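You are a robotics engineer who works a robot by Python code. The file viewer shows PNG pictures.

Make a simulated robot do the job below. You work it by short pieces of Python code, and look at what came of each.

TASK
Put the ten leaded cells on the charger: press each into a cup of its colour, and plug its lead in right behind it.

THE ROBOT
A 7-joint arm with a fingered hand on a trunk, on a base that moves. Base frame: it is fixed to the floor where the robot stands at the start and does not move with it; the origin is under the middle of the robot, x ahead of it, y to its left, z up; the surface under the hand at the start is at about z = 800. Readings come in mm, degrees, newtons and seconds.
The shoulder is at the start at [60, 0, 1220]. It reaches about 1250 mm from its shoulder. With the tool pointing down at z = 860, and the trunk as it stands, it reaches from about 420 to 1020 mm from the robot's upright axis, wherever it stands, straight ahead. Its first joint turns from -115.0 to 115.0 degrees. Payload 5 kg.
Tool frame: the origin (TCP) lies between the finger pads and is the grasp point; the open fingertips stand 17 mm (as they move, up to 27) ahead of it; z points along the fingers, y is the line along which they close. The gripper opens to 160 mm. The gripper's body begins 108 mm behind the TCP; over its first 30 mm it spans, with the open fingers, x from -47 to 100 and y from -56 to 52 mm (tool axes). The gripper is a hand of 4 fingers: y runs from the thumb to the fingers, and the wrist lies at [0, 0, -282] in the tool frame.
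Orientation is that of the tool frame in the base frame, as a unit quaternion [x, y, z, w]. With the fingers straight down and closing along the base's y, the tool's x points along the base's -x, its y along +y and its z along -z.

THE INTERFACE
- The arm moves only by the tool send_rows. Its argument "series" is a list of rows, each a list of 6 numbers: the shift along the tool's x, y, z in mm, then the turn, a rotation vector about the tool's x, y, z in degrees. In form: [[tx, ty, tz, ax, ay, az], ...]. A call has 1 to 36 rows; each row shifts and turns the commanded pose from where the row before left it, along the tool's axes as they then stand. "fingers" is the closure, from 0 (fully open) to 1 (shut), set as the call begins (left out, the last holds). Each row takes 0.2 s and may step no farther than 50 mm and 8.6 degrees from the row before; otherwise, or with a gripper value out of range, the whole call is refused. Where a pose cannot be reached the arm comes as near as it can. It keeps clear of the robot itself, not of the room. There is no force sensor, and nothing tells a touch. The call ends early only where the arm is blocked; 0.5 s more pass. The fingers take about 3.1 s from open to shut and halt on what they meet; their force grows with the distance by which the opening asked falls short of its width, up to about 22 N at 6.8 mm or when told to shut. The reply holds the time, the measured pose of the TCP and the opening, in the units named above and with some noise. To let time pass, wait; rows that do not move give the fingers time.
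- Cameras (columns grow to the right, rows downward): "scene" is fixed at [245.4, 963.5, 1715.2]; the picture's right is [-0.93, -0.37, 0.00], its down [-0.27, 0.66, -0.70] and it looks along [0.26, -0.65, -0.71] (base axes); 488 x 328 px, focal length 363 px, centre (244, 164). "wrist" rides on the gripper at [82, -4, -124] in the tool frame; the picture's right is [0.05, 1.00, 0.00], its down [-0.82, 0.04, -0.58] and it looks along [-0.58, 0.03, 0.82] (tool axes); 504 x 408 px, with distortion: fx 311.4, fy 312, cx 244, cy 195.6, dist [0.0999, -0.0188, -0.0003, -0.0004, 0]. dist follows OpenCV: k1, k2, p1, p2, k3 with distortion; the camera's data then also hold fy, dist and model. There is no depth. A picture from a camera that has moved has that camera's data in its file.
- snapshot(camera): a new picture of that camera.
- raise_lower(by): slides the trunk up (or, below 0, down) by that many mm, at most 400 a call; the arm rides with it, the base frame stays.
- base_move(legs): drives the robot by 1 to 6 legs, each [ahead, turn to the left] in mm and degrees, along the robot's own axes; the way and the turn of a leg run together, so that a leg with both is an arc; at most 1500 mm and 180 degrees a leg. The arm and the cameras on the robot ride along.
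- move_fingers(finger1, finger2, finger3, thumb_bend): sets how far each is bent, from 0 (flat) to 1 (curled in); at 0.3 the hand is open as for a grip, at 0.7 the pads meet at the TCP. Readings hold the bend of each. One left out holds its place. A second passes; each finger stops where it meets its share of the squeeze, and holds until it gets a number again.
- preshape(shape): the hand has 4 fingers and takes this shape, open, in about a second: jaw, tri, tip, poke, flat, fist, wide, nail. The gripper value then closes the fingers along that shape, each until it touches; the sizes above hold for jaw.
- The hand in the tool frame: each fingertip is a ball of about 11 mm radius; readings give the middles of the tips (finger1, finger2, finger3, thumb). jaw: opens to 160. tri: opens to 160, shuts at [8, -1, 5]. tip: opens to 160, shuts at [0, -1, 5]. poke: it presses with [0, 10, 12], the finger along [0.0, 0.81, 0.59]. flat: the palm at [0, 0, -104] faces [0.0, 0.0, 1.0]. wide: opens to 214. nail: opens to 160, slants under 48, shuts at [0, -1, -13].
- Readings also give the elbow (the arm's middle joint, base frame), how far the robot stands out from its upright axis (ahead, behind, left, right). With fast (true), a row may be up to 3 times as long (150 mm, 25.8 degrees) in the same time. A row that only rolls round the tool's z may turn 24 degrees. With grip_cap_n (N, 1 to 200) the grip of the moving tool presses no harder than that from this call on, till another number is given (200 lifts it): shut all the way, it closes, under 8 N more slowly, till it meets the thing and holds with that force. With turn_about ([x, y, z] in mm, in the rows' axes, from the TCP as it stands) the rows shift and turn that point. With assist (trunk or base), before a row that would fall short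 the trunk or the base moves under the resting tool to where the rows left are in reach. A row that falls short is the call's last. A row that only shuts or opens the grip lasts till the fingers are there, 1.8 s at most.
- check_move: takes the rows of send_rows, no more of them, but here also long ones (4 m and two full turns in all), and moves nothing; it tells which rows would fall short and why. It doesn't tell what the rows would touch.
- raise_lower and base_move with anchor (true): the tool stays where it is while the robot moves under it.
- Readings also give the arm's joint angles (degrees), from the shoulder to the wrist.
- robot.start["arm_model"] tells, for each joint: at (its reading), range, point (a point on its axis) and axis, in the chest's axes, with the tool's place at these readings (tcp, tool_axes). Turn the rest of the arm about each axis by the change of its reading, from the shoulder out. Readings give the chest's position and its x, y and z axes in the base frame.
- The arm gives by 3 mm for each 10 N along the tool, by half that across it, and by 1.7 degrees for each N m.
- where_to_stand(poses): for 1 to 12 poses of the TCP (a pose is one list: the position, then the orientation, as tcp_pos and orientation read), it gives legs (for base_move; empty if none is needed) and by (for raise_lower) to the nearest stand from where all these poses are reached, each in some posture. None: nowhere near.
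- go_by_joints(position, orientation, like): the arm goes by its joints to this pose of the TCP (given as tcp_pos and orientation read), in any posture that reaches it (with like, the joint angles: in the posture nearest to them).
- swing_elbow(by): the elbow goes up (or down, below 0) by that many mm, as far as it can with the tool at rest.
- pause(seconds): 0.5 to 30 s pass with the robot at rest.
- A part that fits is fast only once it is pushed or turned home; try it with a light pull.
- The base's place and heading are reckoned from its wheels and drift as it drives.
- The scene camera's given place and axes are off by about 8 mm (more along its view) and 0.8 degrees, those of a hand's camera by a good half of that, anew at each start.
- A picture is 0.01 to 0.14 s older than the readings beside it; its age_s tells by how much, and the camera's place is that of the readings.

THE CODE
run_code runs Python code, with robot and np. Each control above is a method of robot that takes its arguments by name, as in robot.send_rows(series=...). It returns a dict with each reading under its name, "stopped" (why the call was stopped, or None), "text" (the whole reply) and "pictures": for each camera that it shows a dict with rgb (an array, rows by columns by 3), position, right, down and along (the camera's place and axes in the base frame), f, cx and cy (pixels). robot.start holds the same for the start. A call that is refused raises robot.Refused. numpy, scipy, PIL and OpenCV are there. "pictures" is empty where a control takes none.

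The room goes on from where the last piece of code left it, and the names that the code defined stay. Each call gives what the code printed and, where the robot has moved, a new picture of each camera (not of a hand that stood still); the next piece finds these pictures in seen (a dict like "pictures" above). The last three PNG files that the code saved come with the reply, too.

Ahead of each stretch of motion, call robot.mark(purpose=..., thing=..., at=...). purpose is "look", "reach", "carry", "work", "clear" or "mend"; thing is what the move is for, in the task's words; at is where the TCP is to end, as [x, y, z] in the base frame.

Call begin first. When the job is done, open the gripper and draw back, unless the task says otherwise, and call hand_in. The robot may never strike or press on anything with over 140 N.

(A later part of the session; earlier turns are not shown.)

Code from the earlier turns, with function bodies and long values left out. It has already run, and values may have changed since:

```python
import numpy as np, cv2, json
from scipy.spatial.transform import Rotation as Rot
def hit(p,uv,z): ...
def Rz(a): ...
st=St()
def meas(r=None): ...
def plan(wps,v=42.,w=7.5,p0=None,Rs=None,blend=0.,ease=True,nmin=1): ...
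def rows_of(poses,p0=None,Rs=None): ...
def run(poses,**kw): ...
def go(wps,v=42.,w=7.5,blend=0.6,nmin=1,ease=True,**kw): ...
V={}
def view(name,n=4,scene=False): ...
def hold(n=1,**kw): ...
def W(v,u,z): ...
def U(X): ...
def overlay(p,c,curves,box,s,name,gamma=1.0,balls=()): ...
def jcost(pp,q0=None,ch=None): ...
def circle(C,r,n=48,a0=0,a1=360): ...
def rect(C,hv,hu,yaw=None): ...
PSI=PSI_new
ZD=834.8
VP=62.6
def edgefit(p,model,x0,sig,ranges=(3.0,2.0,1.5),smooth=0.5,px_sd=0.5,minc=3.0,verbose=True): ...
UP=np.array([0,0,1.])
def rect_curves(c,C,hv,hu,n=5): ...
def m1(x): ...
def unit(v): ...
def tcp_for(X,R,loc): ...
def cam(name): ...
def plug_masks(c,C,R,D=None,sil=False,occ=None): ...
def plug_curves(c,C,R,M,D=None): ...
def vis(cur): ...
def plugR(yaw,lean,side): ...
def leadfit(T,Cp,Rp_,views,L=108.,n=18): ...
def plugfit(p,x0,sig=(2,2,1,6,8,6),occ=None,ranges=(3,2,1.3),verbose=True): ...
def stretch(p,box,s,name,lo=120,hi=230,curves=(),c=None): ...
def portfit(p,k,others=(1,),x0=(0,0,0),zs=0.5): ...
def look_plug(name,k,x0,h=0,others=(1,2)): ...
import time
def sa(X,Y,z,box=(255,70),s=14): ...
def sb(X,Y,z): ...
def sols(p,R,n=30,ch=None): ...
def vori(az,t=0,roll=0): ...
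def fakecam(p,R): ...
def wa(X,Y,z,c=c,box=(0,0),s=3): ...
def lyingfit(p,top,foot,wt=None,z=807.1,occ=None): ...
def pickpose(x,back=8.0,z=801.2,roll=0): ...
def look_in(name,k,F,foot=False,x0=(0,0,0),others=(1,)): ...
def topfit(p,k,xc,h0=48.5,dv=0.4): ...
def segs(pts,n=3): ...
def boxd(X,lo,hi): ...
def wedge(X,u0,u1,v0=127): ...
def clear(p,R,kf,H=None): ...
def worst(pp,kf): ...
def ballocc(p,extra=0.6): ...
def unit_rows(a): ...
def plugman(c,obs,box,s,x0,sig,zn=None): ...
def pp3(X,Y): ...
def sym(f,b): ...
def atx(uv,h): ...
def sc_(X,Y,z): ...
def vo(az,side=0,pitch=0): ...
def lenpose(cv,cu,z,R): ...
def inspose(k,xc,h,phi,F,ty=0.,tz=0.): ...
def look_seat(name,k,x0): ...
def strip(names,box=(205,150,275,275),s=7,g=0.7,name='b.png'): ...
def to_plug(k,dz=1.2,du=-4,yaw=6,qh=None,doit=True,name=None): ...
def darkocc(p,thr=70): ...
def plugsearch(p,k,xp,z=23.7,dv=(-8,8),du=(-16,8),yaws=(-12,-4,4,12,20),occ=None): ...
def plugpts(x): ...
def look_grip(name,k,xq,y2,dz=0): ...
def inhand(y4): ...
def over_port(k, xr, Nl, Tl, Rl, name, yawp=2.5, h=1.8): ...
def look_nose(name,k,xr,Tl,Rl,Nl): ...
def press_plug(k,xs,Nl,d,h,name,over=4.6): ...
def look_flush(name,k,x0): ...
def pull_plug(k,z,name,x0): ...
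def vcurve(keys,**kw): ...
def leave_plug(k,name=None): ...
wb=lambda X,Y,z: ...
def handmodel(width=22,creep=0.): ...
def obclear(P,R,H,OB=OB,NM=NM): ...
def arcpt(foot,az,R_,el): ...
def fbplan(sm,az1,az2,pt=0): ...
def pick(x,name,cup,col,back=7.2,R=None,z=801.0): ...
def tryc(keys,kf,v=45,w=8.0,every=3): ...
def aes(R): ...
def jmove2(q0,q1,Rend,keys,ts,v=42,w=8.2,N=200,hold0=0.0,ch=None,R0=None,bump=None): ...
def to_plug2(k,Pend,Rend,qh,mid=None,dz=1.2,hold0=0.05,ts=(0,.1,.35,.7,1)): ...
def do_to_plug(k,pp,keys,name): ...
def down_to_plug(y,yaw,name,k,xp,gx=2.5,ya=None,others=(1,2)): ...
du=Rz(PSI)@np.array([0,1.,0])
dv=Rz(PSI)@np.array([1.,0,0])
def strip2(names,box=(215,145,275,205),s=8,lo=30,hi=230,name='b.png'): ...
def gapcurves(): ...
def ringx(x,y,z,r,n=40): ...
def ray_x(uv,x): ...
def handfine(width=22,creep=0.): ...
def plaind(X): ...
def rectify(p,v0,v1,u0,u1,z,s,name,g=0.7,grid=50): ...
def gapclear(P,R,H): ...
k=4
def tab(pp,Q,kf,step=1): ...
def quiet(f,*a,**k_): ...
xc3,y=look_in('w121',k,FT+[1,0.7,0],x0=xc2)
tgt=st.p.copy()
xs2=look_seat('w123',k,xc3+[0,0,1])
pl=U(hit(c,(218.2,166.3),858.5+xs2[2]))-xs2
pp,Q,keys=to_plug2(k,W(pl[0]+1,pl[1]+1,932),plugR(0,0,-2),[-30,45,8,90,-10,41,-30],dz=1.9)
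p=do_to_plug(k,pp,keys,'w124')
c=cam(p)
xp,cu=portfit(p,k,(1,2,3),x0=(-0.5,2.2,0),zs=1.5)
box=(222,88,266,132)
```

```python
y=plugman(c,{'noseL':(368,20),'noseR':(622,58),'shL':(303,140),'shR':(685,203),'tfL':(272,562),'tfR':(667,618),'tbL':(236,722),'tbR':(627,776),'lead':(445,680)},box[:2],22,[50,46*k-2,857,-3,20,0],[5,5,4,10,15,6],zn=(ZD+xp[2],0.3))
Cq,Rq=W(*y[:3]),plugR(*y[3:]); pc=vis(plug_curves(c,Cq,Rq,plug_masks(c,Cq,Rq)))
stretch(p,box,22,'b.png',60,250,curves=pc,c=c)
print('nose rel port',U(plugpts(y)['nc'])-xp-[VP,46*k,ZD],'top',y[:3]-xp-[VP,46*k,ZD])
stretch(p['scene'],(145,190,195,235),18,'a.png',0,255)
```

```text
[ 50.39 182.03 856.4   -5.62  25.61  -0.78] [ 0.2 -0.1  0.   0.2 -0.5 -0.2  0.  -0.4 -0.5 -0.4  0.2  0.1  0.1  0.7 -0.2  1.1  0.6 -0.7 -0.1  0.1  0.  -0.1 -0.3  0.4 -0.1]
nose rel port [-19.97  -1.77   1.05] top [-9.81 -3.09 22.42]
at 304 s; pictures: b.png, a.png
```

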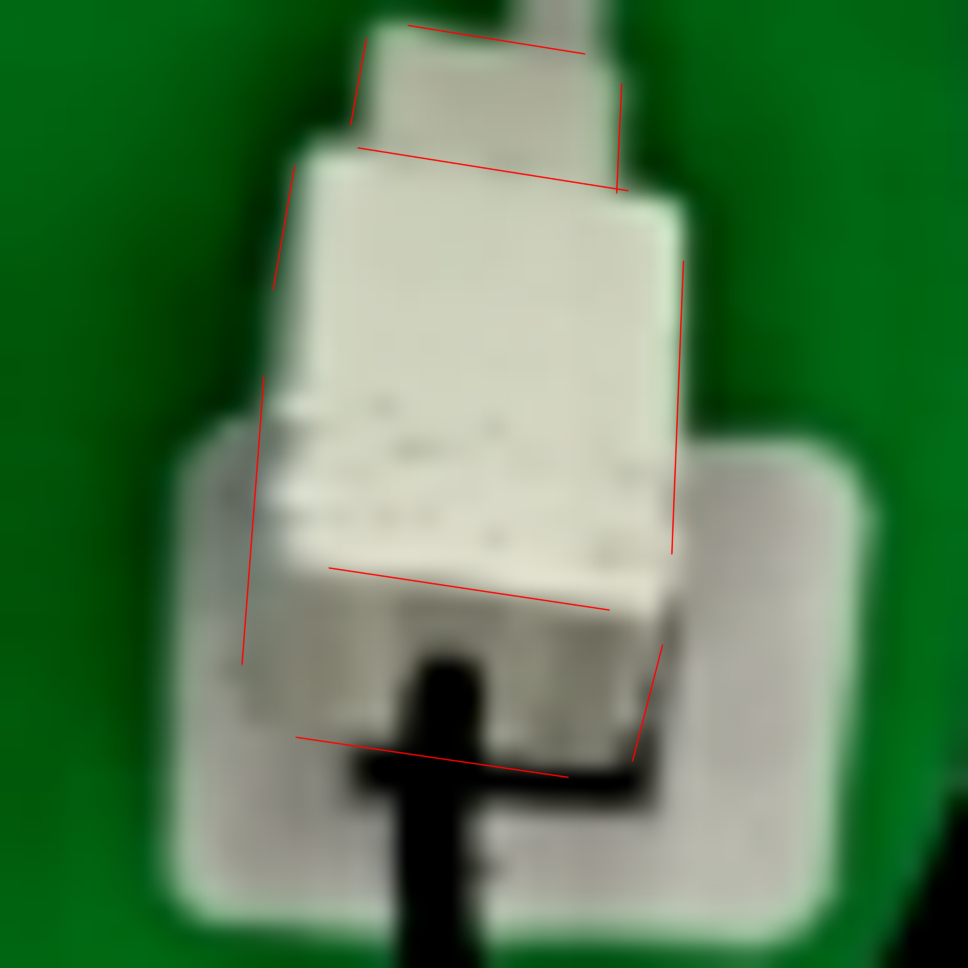

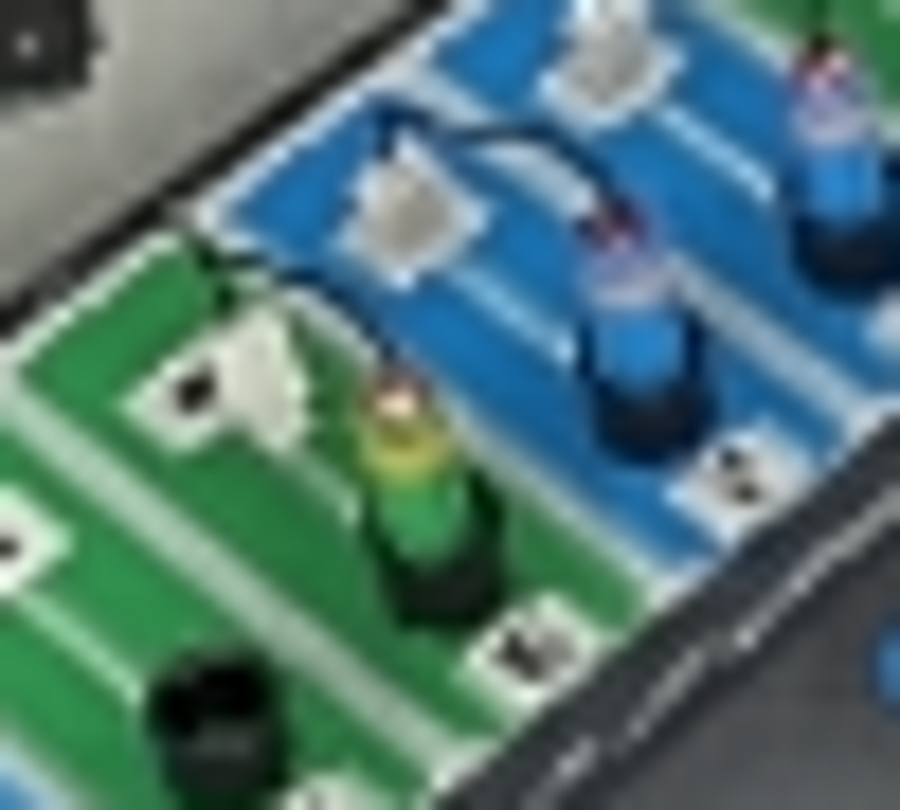

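```python
def plan_down(y,yaw,lean,ya=None,gx=2.0,side=-2):
    ya=yaw if ya is None else ya
    top=W(*y[:3]); G=np.array([gx,-2.2,-4.8])
    Rp=plugR(yaw,lean,side); Ra=plugR(ya,lean,side); ax=-Rp[:,2]
    P1=tcp_for(top+unit(ax+UP)*48,plugR(ya,lean*.75,side),G+[1,1,0]); P2=tcp_for(top+ax*17,Ra,G+[.5,.5,0]); P3=tcp_for(top+ax*3,Rp,G)
    pa=plan([(P1,plugR(ya,lean*.75,side),25),(P2,Ra,20)],w=6,blend=0.6)
    pb=[(P2+(P3-P2)*t,plugR(yaw+(ya-yaw)*(1-t),lean,side)) for t in (.35,.7,1.)]
    return pa,pb
def look_down(name,k,xp,y,others=(1,2)):
    p=view(name,n=8); c=cam(p); print(st.last['fingertips'])
    xq,cu=portfit(p,k,others,x0=xp,zs=1.5)
    y2=np.r_[y[:3]+xq-xp,y[3:]]
    Cq,Rq=W(*y2[:3]),plugR(*y2[3:]); pc=vis(plug_curves(c,Cq,Rq,plug_masks(c,Cq,Rq,occ=ballocc(p))))
    stretch(p,(215,145,275,205),16,'b.png',30,230,curves=pc+[rect(W(*(xq+[VP,46*k,ZD])),3.3,4.85)],c=c); stretch(p,(215,145,275,205),16,'a.png',30,230)
    print('top in tool',st.R.T@(Cq-st.p)); return xq,y2
pa,pb=plan_down(y,-3,23,ya=0,side=-2.5)
cst,E,Q=jcost(pa+pb); print(len(pa),E,np.round(Q[-1]),worst(pa+pb,3))
print(robot.check_move(series=rows_of(pa+pb))['text'])
```

```text
6 8.310861734428221e-05 [-17.  69.  18.  62.   2.  64. -44.] {'sign': (48, 8), 'b2': (240, 5), 'b3': (762, 4), 'leads': (-26, 8), 'cups': (31, 8), 'deck': (15, 8), 'table': (50, 8), 'posts': (405, 0)}
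every row is in reach
fingertips at the last pose, as now bent (base frame): [[763.0, 549.0, 886.0], [749.0, 444.0, 867.0], [814.0, 528.0, 861.0], [732.0, 401.0, 867.0]]
at 304 s; pictures: scene, wrist
```

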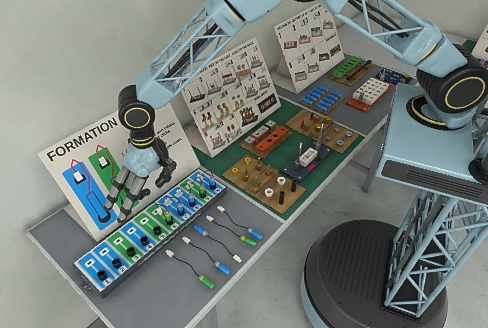

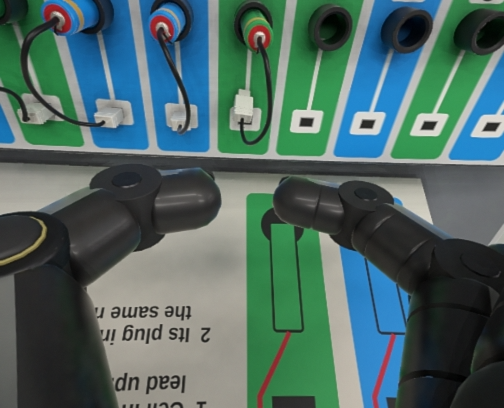

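```python
run(pa); run(pb,fingers=0.93); time.sleep(0.4)
xq,y2=look_down('w125',k,xp,y)
```

```text
t 305.6 stop None tcp [742.2 422.5 867.9] err [ 2.18 -1.46  1.19] rot err [ 0.14 -0.09  0.1 ] w 22.8 J [-17.0, 68.6, 18.2, 60.4, 0.8, 67.1, -45.6]
t 306.6 stop None tcp [737.4 425.9 855.8] err [ 2.42 -1.17  1.75] rot err [ 0.44  0.03 -0.1 ] w 14.0 J [-17.1, 68.8, 17.9, 61.7, 1.6, 65.0, -43.5]
[[29.9, 123.4, -13.5], [0.0, 15.9, -11.8], [-30.4, 122.8, -13.2], [0.4, -19.8, -15.7]]
fit [-2.31 -1.1   2.6 ] sd [0.16 0.39 0.63] rms 0.6 n 50 / 80
top in tool [ 3.15 -4.27 -5.11]
at 307 s; pictures: scene, wrist, b.png, a.png
```

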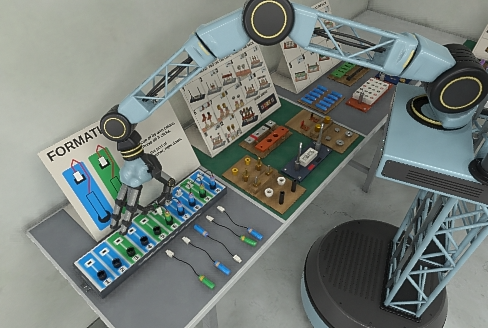

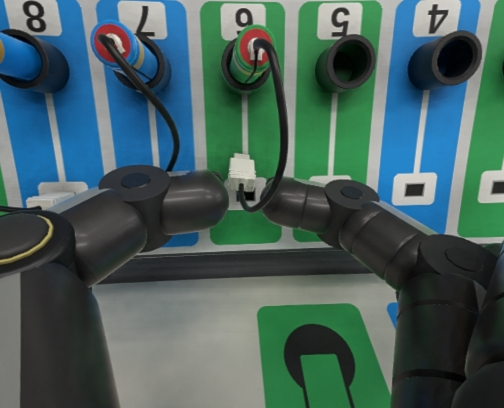

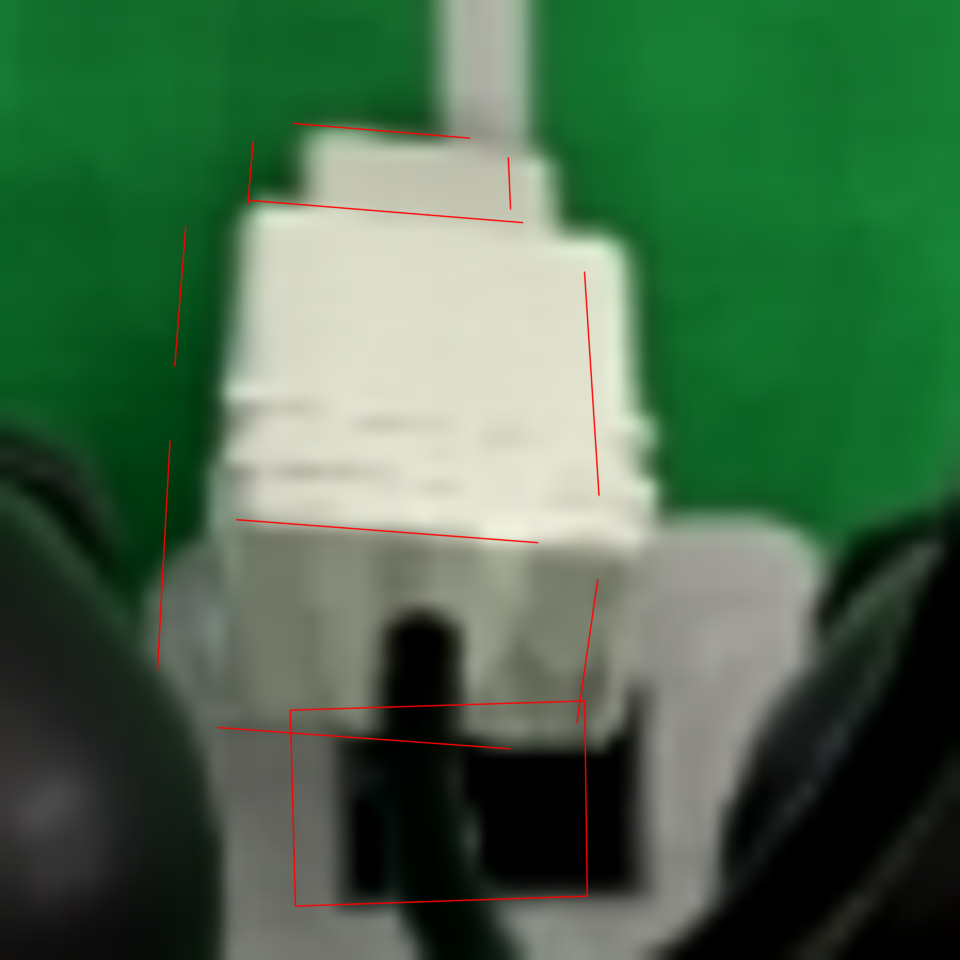

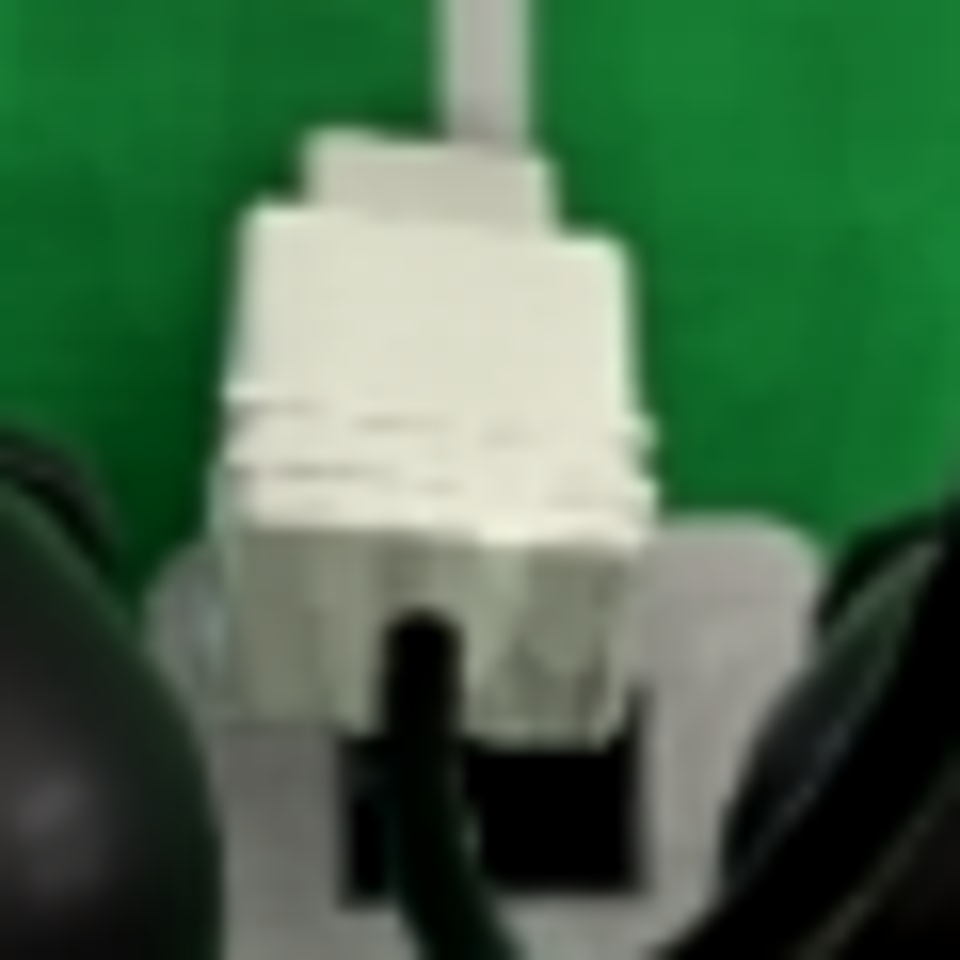

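```python
def deckfit(p,ports=(),cups=(),x0=(0,0,0),zs=1.5,holes=(),far=True):
    c=cam(p)
    def m(x):
        out=[]
        for j in ports: out+=rect_curves(c,W(*(x+[VP,46*j,ZD])),3.3,4.85)+rect_curves(c,W(*(x+[VP,46*j,ZD])),8.6,11.3)
        for j in holes: out+=rect_curves(c,W(*(x+[VP,46*j,ZD])),3.3,4.85)
        for j in cups: out.append((c,circle(W(*(x+[0,46*j,ZD+17.8])),10.77,32),None,None))
        return out
    x=edgefit(p,m,x0,[2,2,zs],ranges=(3,2,1.5)); return x,[X for _,X,_,_ in m(x)]
p=V['w125']; c=cam(p)
xq,cu=deckfit(p,ports=(6,),cups=(5,6),x0=(-2.3,1.2,-1.2)); overlay(p,c,cu+[rect(W(*(xq+[VP,46*k,ZD])),3.3,4.85)],(200,10,504,230),4,'a.png')
```

```text
fit [-1.07  1.44 -1.21] sd [0.05 0.12 0.18] rms 0.54 n 96 / 104
at 307 s; pictures: a.png
```

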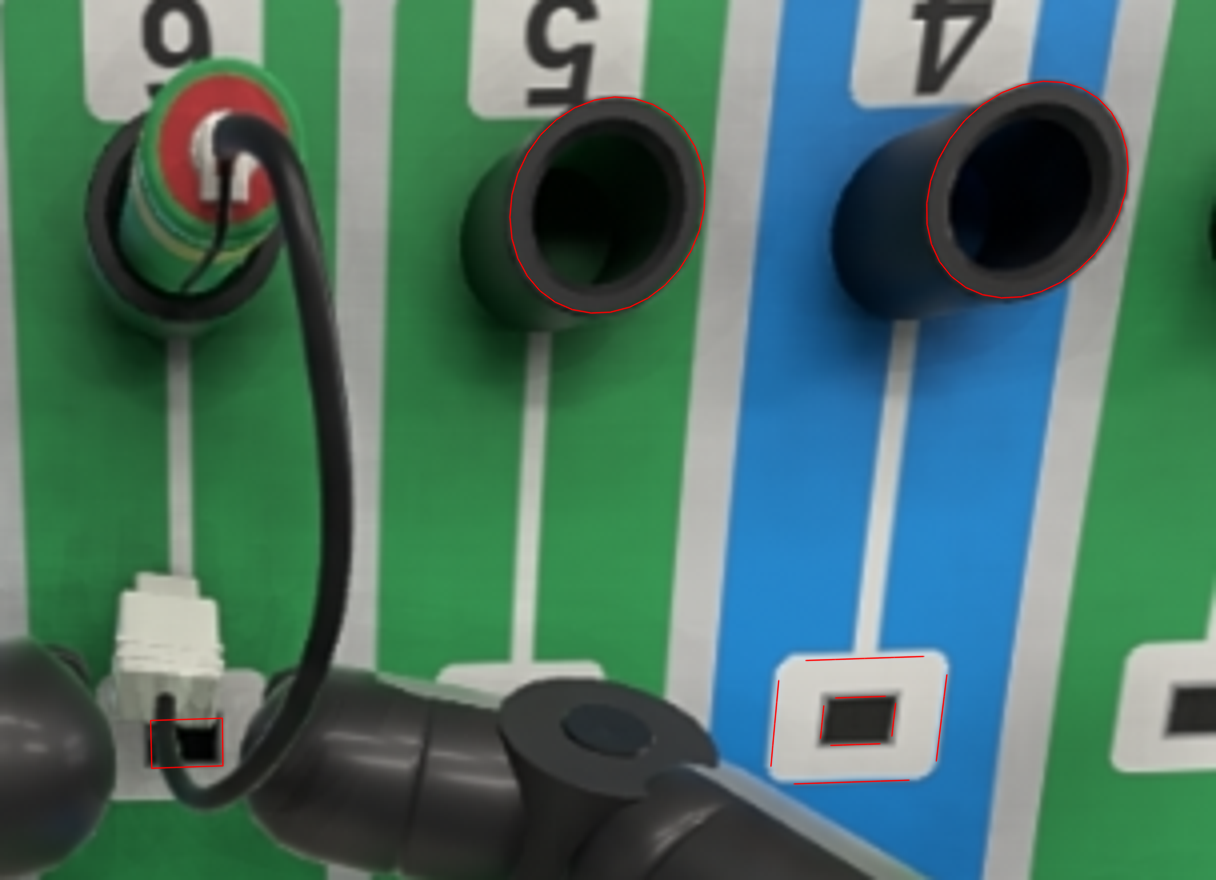

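```python
xq=np.array([-1.9,1.44,-1.2]); y2=np.r_[y[:3]+xq-xp,y[3:]]
y2=plugman(c,{'noseL':(306,128),'noseR':(552,156),'shL':(243,203),'shR':(630,243),'tfL':(228,520),'tfR':(648,552),'tbR':(620,748),'lead':(422,638)},(215,145),16,y2,[1.5,1.5,.7,4,4,3],zn=(ZD+xq[2],0.4))
print(inhand(y2)[:2])
```

```text
[ 51.26 181.47 856.04  -5.92  25.78  -0.92] [ 0.2  0.5  0.2 -0.4  0.   0.3 -0.6 -0.7  0.2 -0.4 -0.   0.1 -0.6  0.6  0.7 -0.1  0.   0.2 -0.6  0.  -0.1  0.  -0. ]
(array([ 2.16, -2.84, 21.84]), array([ 1.04, -2.71, -1.84]))
at 307 s; pictures: none, as the robot has not moved
```

```python
go([(st.p+st.R@np.array([-0.6,-0.6,3.0]),st.R)],v=3.5,ease=False)
hold(1,fingers=1.0,grip_cap_n=5); time.sleep(0.3)
p=view('w126',n=8); c=cam(p); print(st.last['fingertips'])
xr,cu=deckfit(p,ports=(6,),cups=(5,6),x0=xq); xr=xr+[-0.8,0,0]
y3=np.r_[y2[:3]+xr-xq,y2[3:]]
Cq,Rq=W(*y3[:3]),plugR(*y3[3:]); pc=vis(plug_curves(c,Cq,Rq,plug_masks(c,Cq,Rq,occ=ballocc(p))))
stretch(p,(215,145,275,205),16,'a.png',30,230,curves=pc,c=c)
```

```text
t 307.2 stop None tcp [736.  425.5 851.7] err [ 1.77 -1.36  0.66] rot err [ 0.44  0.03 -0.1 ] w 11.3 J [-17.1, 68.9, 17.9, 61.9, 1.6, 64.7, -43.5]
t 308.5 stop None tcp [735.9 425.4 851.5] err [ 1.67 -1.46  0.46] rot err [ 0.38 -0.2  -0.  ] w 3.2 J [-17.1, 68.9, 17.8, 61.9, 1.6, 64.7, -43.5]
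[[29.9, 111.9, -4.4], [-0.4, 11.5, -11.1], [-29.8, 113.2, -6.2], [0.6, -16.0, -13.5]]
fit [-0.84  2.2  -1.17] sd [0.05 0.12 0.18] rms 0.56 n 94 / 104
at 309 s; pictures: scene, wrist, a.png
```

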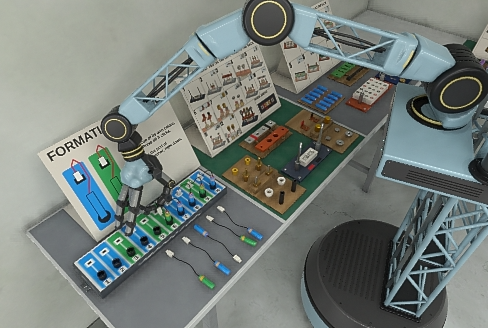

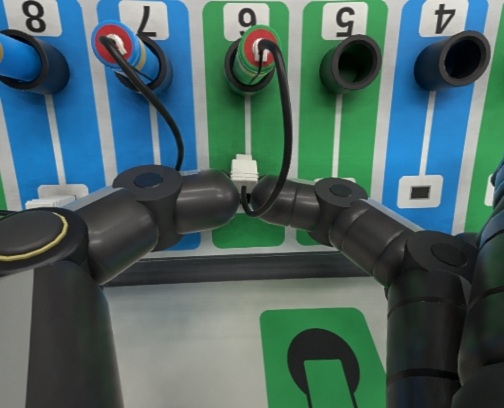

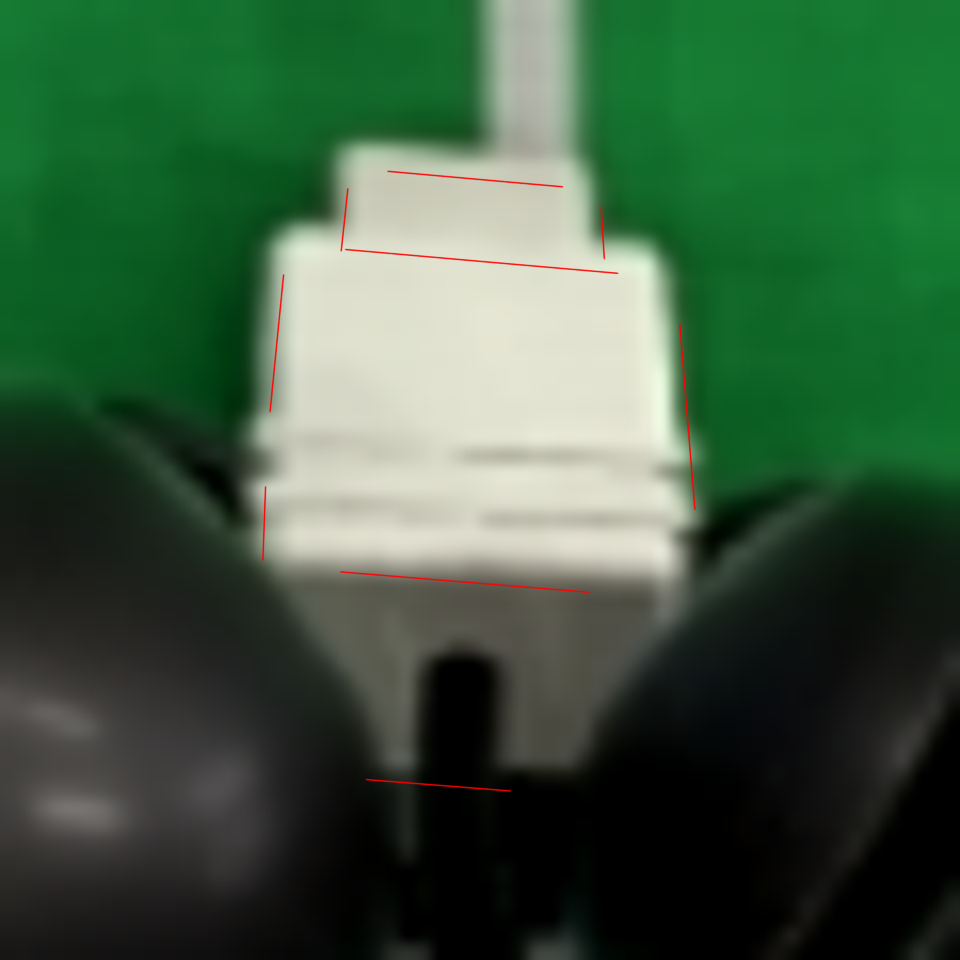

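```python
y4=plugman(c,{'noseL':(338,140),'noseR':(588,156),'shL':(272,226),'shR':(663,246),'tfL':(252,562),'tfR':(688,584),'tb':(None,772),'lead':(462,678)},(215,145),16,y3,[1,1,.5,4,4,3])
Nl,Tl,Rl=inhand(y4); print(Nl,Tl)
def hand_for(Rl,yawp=2.5,lo=-4.5,hi=3):
    Rw=plugR(yawp,0,0)@Rl.T; e=Rot.from_matrix(Rz(-PSI)@Rw@np.diag([-1.,1,-1])).as_euler('ZYX',degrees=True); print('hand yaw,lean,-side',e)
    return plugR(e[0],np.clip(e[1],lo,hi),-np.clip(e[2],2.0,3.5))
R2=hand_for(Rl,yawp=1.5); xr2=np.array([-1.6,1.8,-1.0])
Nt=W(*(xr2+[VP,46*k+0.1,ZD])); N0=st.p+st.R@Nl
from scipy.spatial.transform import Slerp
sl=Slerp([0,1],Rot.from_matrix([st.R,R2])); pp=[]
for t,h in ((0.0,2),(.1,4),(.3,5.5),(.52,6),(.74,6),(.92,5.8),(1,5),(1,3.5),(1,2.2)):
    R_=sl(t).as_matrix(); N_=N0+(Nt-N0)*t; N_[2]=Nt[2]+h+(1-t)*1.0; pp.append((tcp_for(N_,R_,Nl),R_))
robot.mark(purpose='carry',thing='plug to port 6',at=[float(x) for x in pp[-1][0]])
run(pp); time.sleep(0.4)
xs=look_nose('w127',k,xr2,Tl,Rl,Nl)
```

```text
[ 51.16 181.85 856.11  -3.54  27.57  -2.08] [-0.1  0.1  0.2 -0.1 -0.2 -0.2 -0.   0.2  0.7  0.1 -0.5  0.2  0.2  0.  -0.5 -0.4 -0.4  0.1  0.6  0.4 -0.4]
[ 3.65 -1.8  18.79] [ 1.77 -1.73 -4.84]
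hand yaw,lean,-side [ 2.17 -4.54  0.16]
t 310.7 stop None tcp [747.9 425.3 856.6] err [ 1.16 -0.97  1.53] rot err [ 0.08 -0.1   0.04] w 3.2 J [-29.0, 58.0, 5.6, 80.0, -11.0, 38.0, -34.0]
fit [-1.36  0.41 -0.48] sd [0.21 0.19 0.3 ] rms 0.48 n 75 / 80
nose rel port [-0.24  1.14  1.68] [[30.0, 109.3, -1.6], [-0.4, 11.5, -11.1], [-29.7, 100.4, 2.1], [0.6, -16.0, -13.5]]
at 311 s; pictures: scene, wrist, b.png, a.png
```

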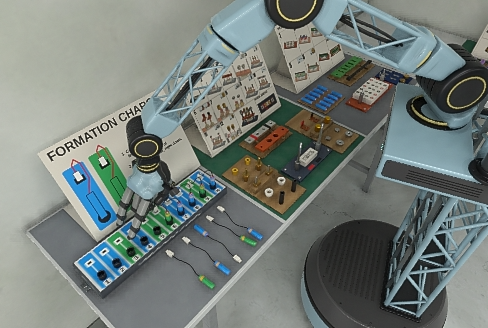

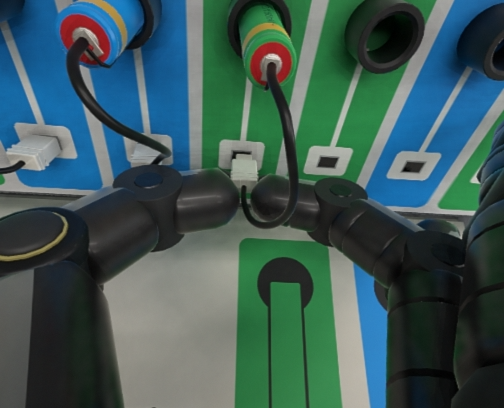

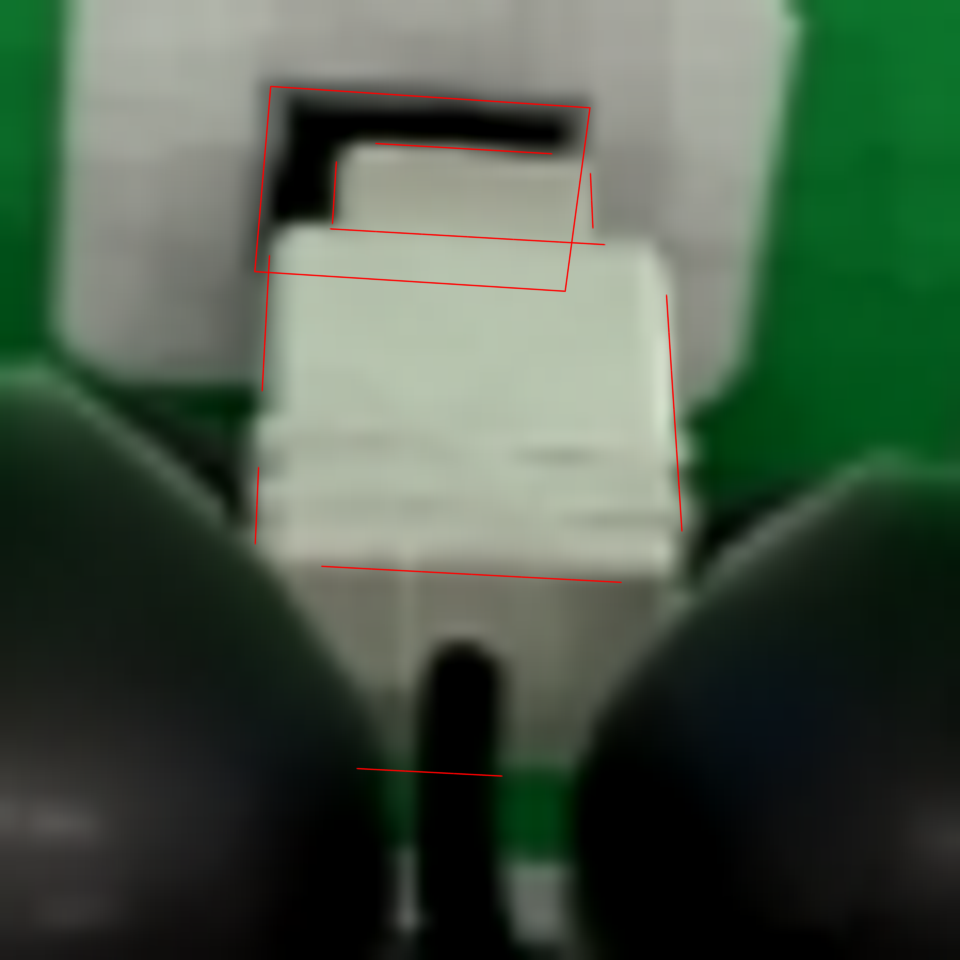

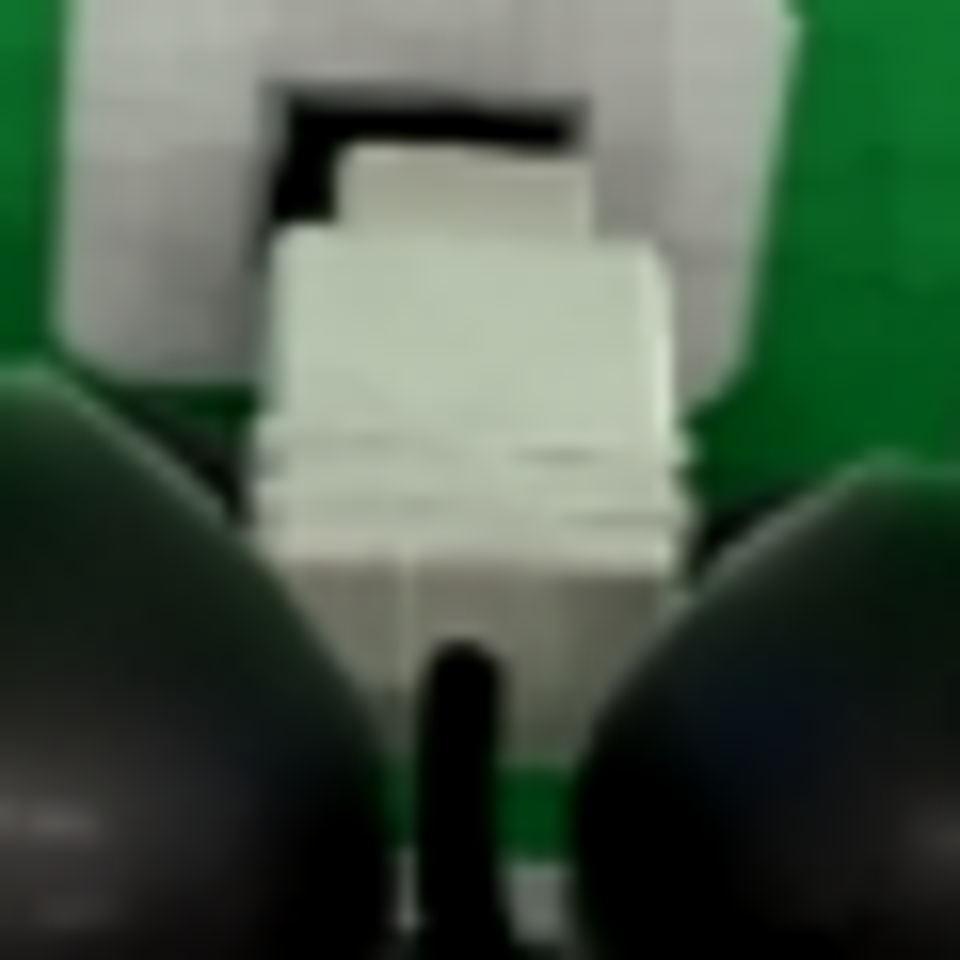

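```python
P0=st.p.copy(); d=-du*1.3+dv*0.1
run([(P0+d,st.R),(P0+d-UP*1.1,st.R),(P0+d-UP*2.3,st.R)]); time.sleep(0.4)
xs=look_nose('w128',k,xs,Tl,Rl,Nl)
```

```text
t 311.5 stop None tcp [748.8 422.9 854.6] err [ 2.37 -2.1   1.83] rot err [ 0.08 -0.1   0.04] w 3.2 J [-28.9, 58.1, 5.5, 80.2, -11.1, 37.8, -34.1]
fit [-2.18  1.   -1.2 ] sd [0.21 0.19 0.29] rms 0.53 n 77 / 80
nose rel port [ 0.68 -0.75  0.1 ] [[30.0, 109.3, -1.6], [-0.4, 11.5, -11.1], [-29.7, 100.4, 2.1], [0.6, -16.0, -13.5]]
at 312 s; pictures: scene, wrist, b.png, a.png
```

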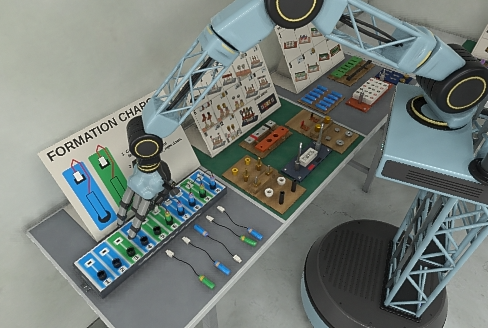

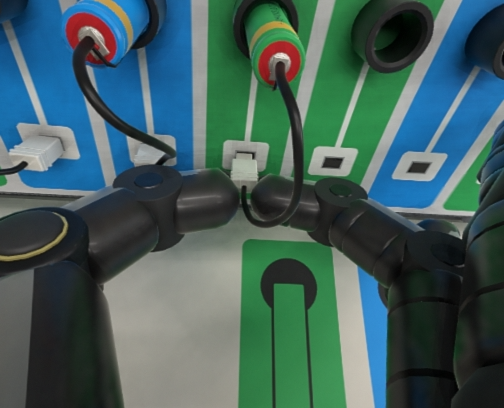

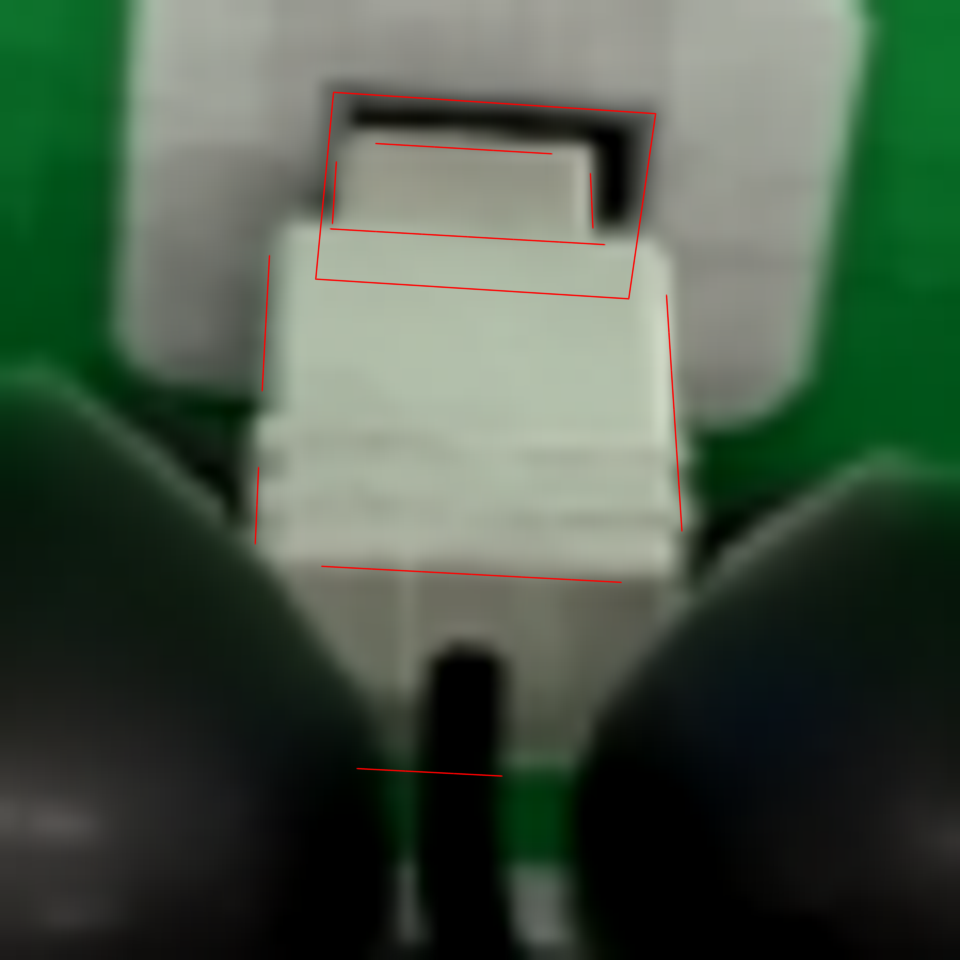

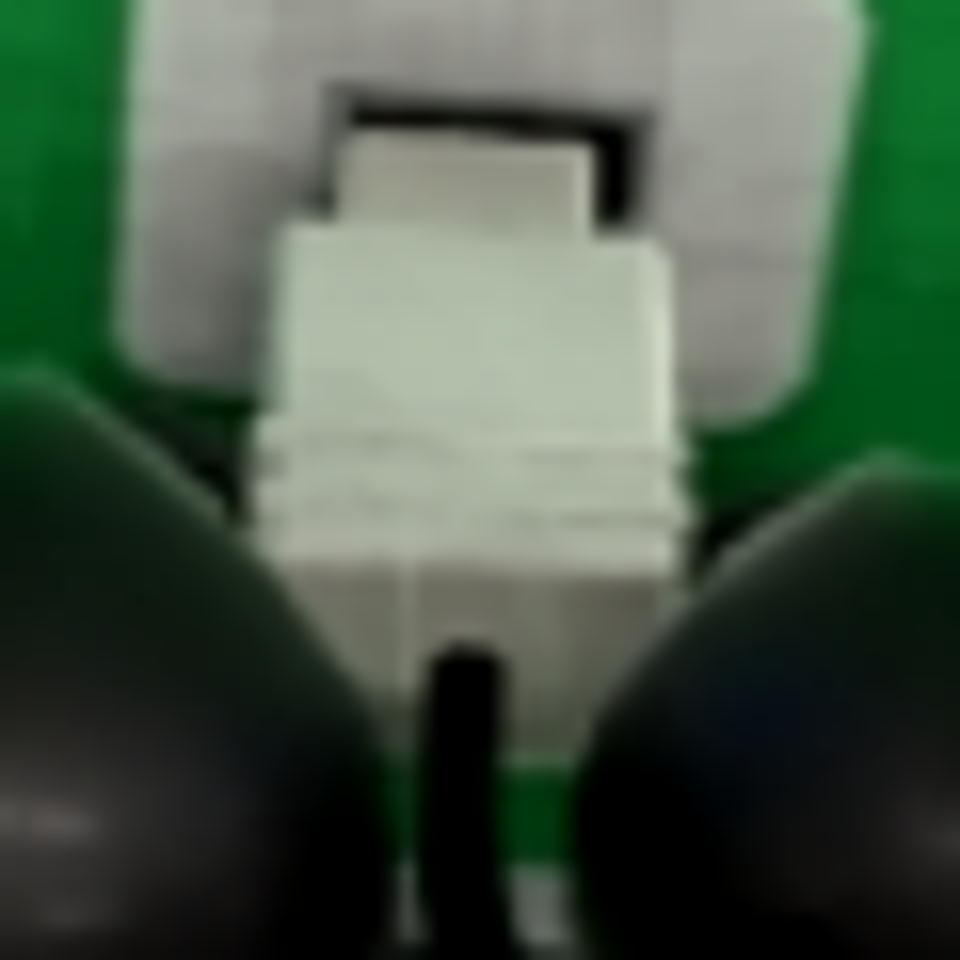

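```python
P0=st.p.copy(); d=du*0.5-dv*0.6
robot.mark(purpose='work',thing='press the plug into port 6',at=[float(x) for x in P0+d-UP*13.5])
run([(P0+d-UP*0.6,st.R),(P0+d-UP*2.0,st.R),(P0+d-UP*3.6,st.R)],fingers=1.0,grip_cap_n=12); time.sleep(0.4)
xs=look_nose('w129',k,xs,Tl,Rl,Nl); print(U(meas()[0])-U(st.p))
```

```text
t 312.3 stop None tcp [747.5 424.2 851.8] err [ 1.48 -1.46  2.63] rot err [-0.03 -0.08  0.03] w 2.6 J [-29.0, 58.2, 5.5, 80.1, -11.1, 37.7, -34.0]
fit [-2.37  0.77 -3.12] sd [0.21 0.19 0.29] rms 0.53 n 77 / 80
nose rel port [ 0.27 -0.02 -1.58] [[30.2, 102.5, 2.1], [-0.4, 11.5, -11.1], [-30.5, 96.3, 4.3], [0.6, -16.0, -13.5]]
[ 1.86 -0.93  2.63]
at 312 s; pictures: scene, wrist, b.png, a.png
```

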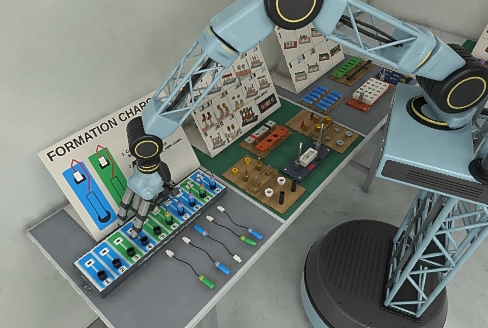

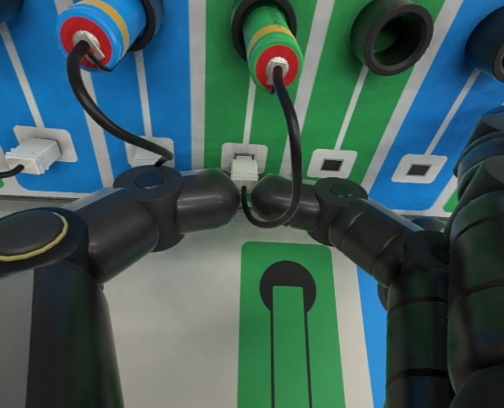

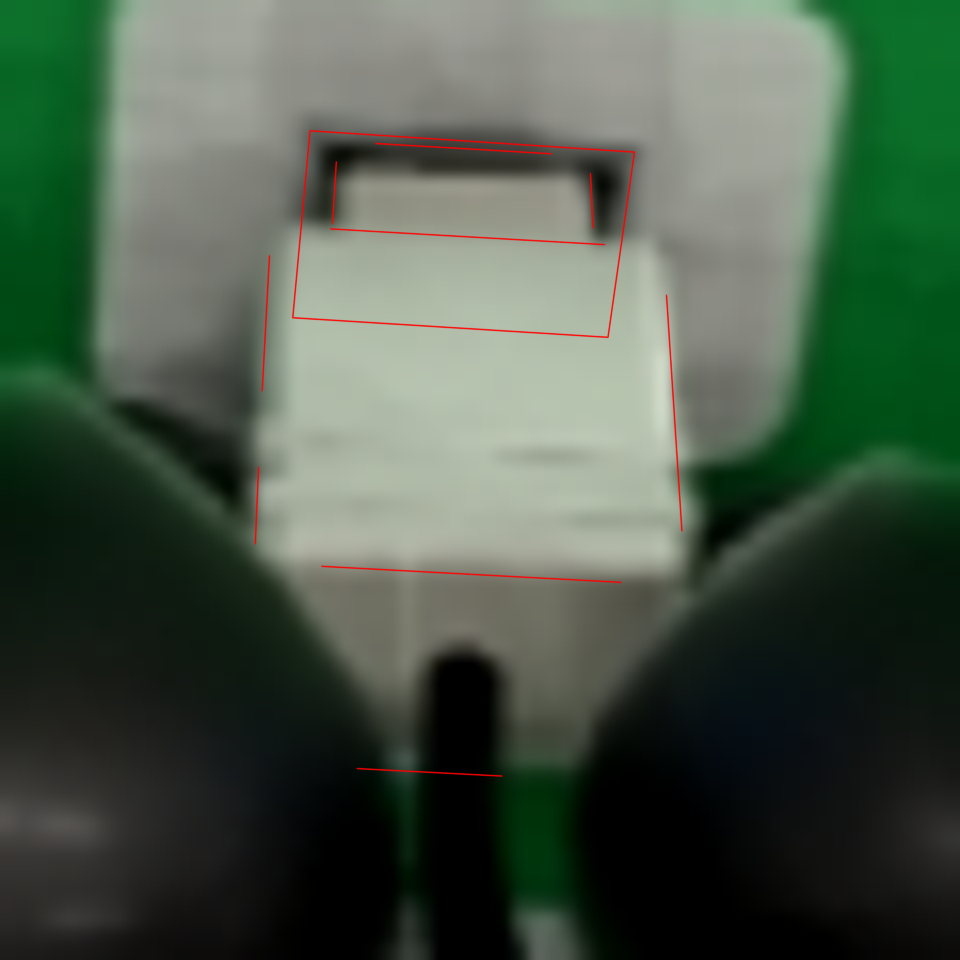

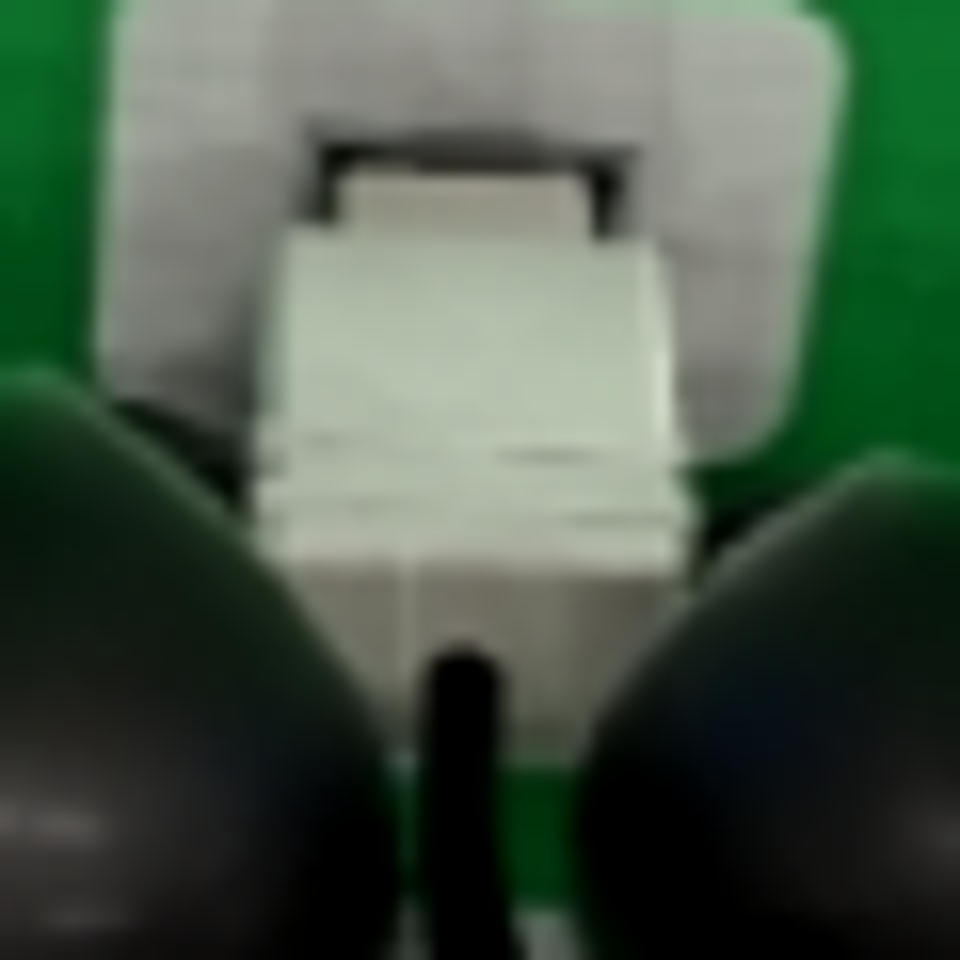

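```python
def press2(k,Tl,name,xs,z=838.5,lean=-1,side=-3.0,d=(0,0)):
    e=Rot.from_matrix(Rz(-PSI)@st.R@np.diag([-1.,1,-1])).as_euler('ZYX',degrees=True); R2=plugR(e[0],lean,side)
    Pe=tcp_for(st.p+st.R@Tl+dv*d[0]+du*d[1],R2,Tl); Pe[2]=z
    run(plan([(Pe,R2)],v=2.3,ease=False)); time.sleep(0.4)
    x=look_flush(name,k,xs+[0,0,-4]); print(U(meas()[0])-U(st.p)); return x
xt=press2(k,Tl,'w130',xs,d=(-0.3,0)); strip2(['w83','w108','w130'])
```

```text
t 313.4 stop None tcp [748.7 424.8 846.1] err [ 3.22 -1.11  7.6 ] rot err [ 0.14 -0.45  0.08] w 3.0 J [-26.5, 59.6, 8.1, 78.3, -9.6, 39.7, -36.4]
fit [-3.34  0.62 -7.14] sd [0.2  0.19 0.29] rms 0.57 n 73 / 80
true tcp z 845.6360733358081 [[30.2, 102.5, 2.1], [-0.4, 11.5, -11.1], [-30.0, 94.5, 4.4], [-0.3, -16.4, -15.0]]
[ 3.41 -0.06  7.6 ]
at 313 s; pictures: scene, wrist, a.png, b.png
```

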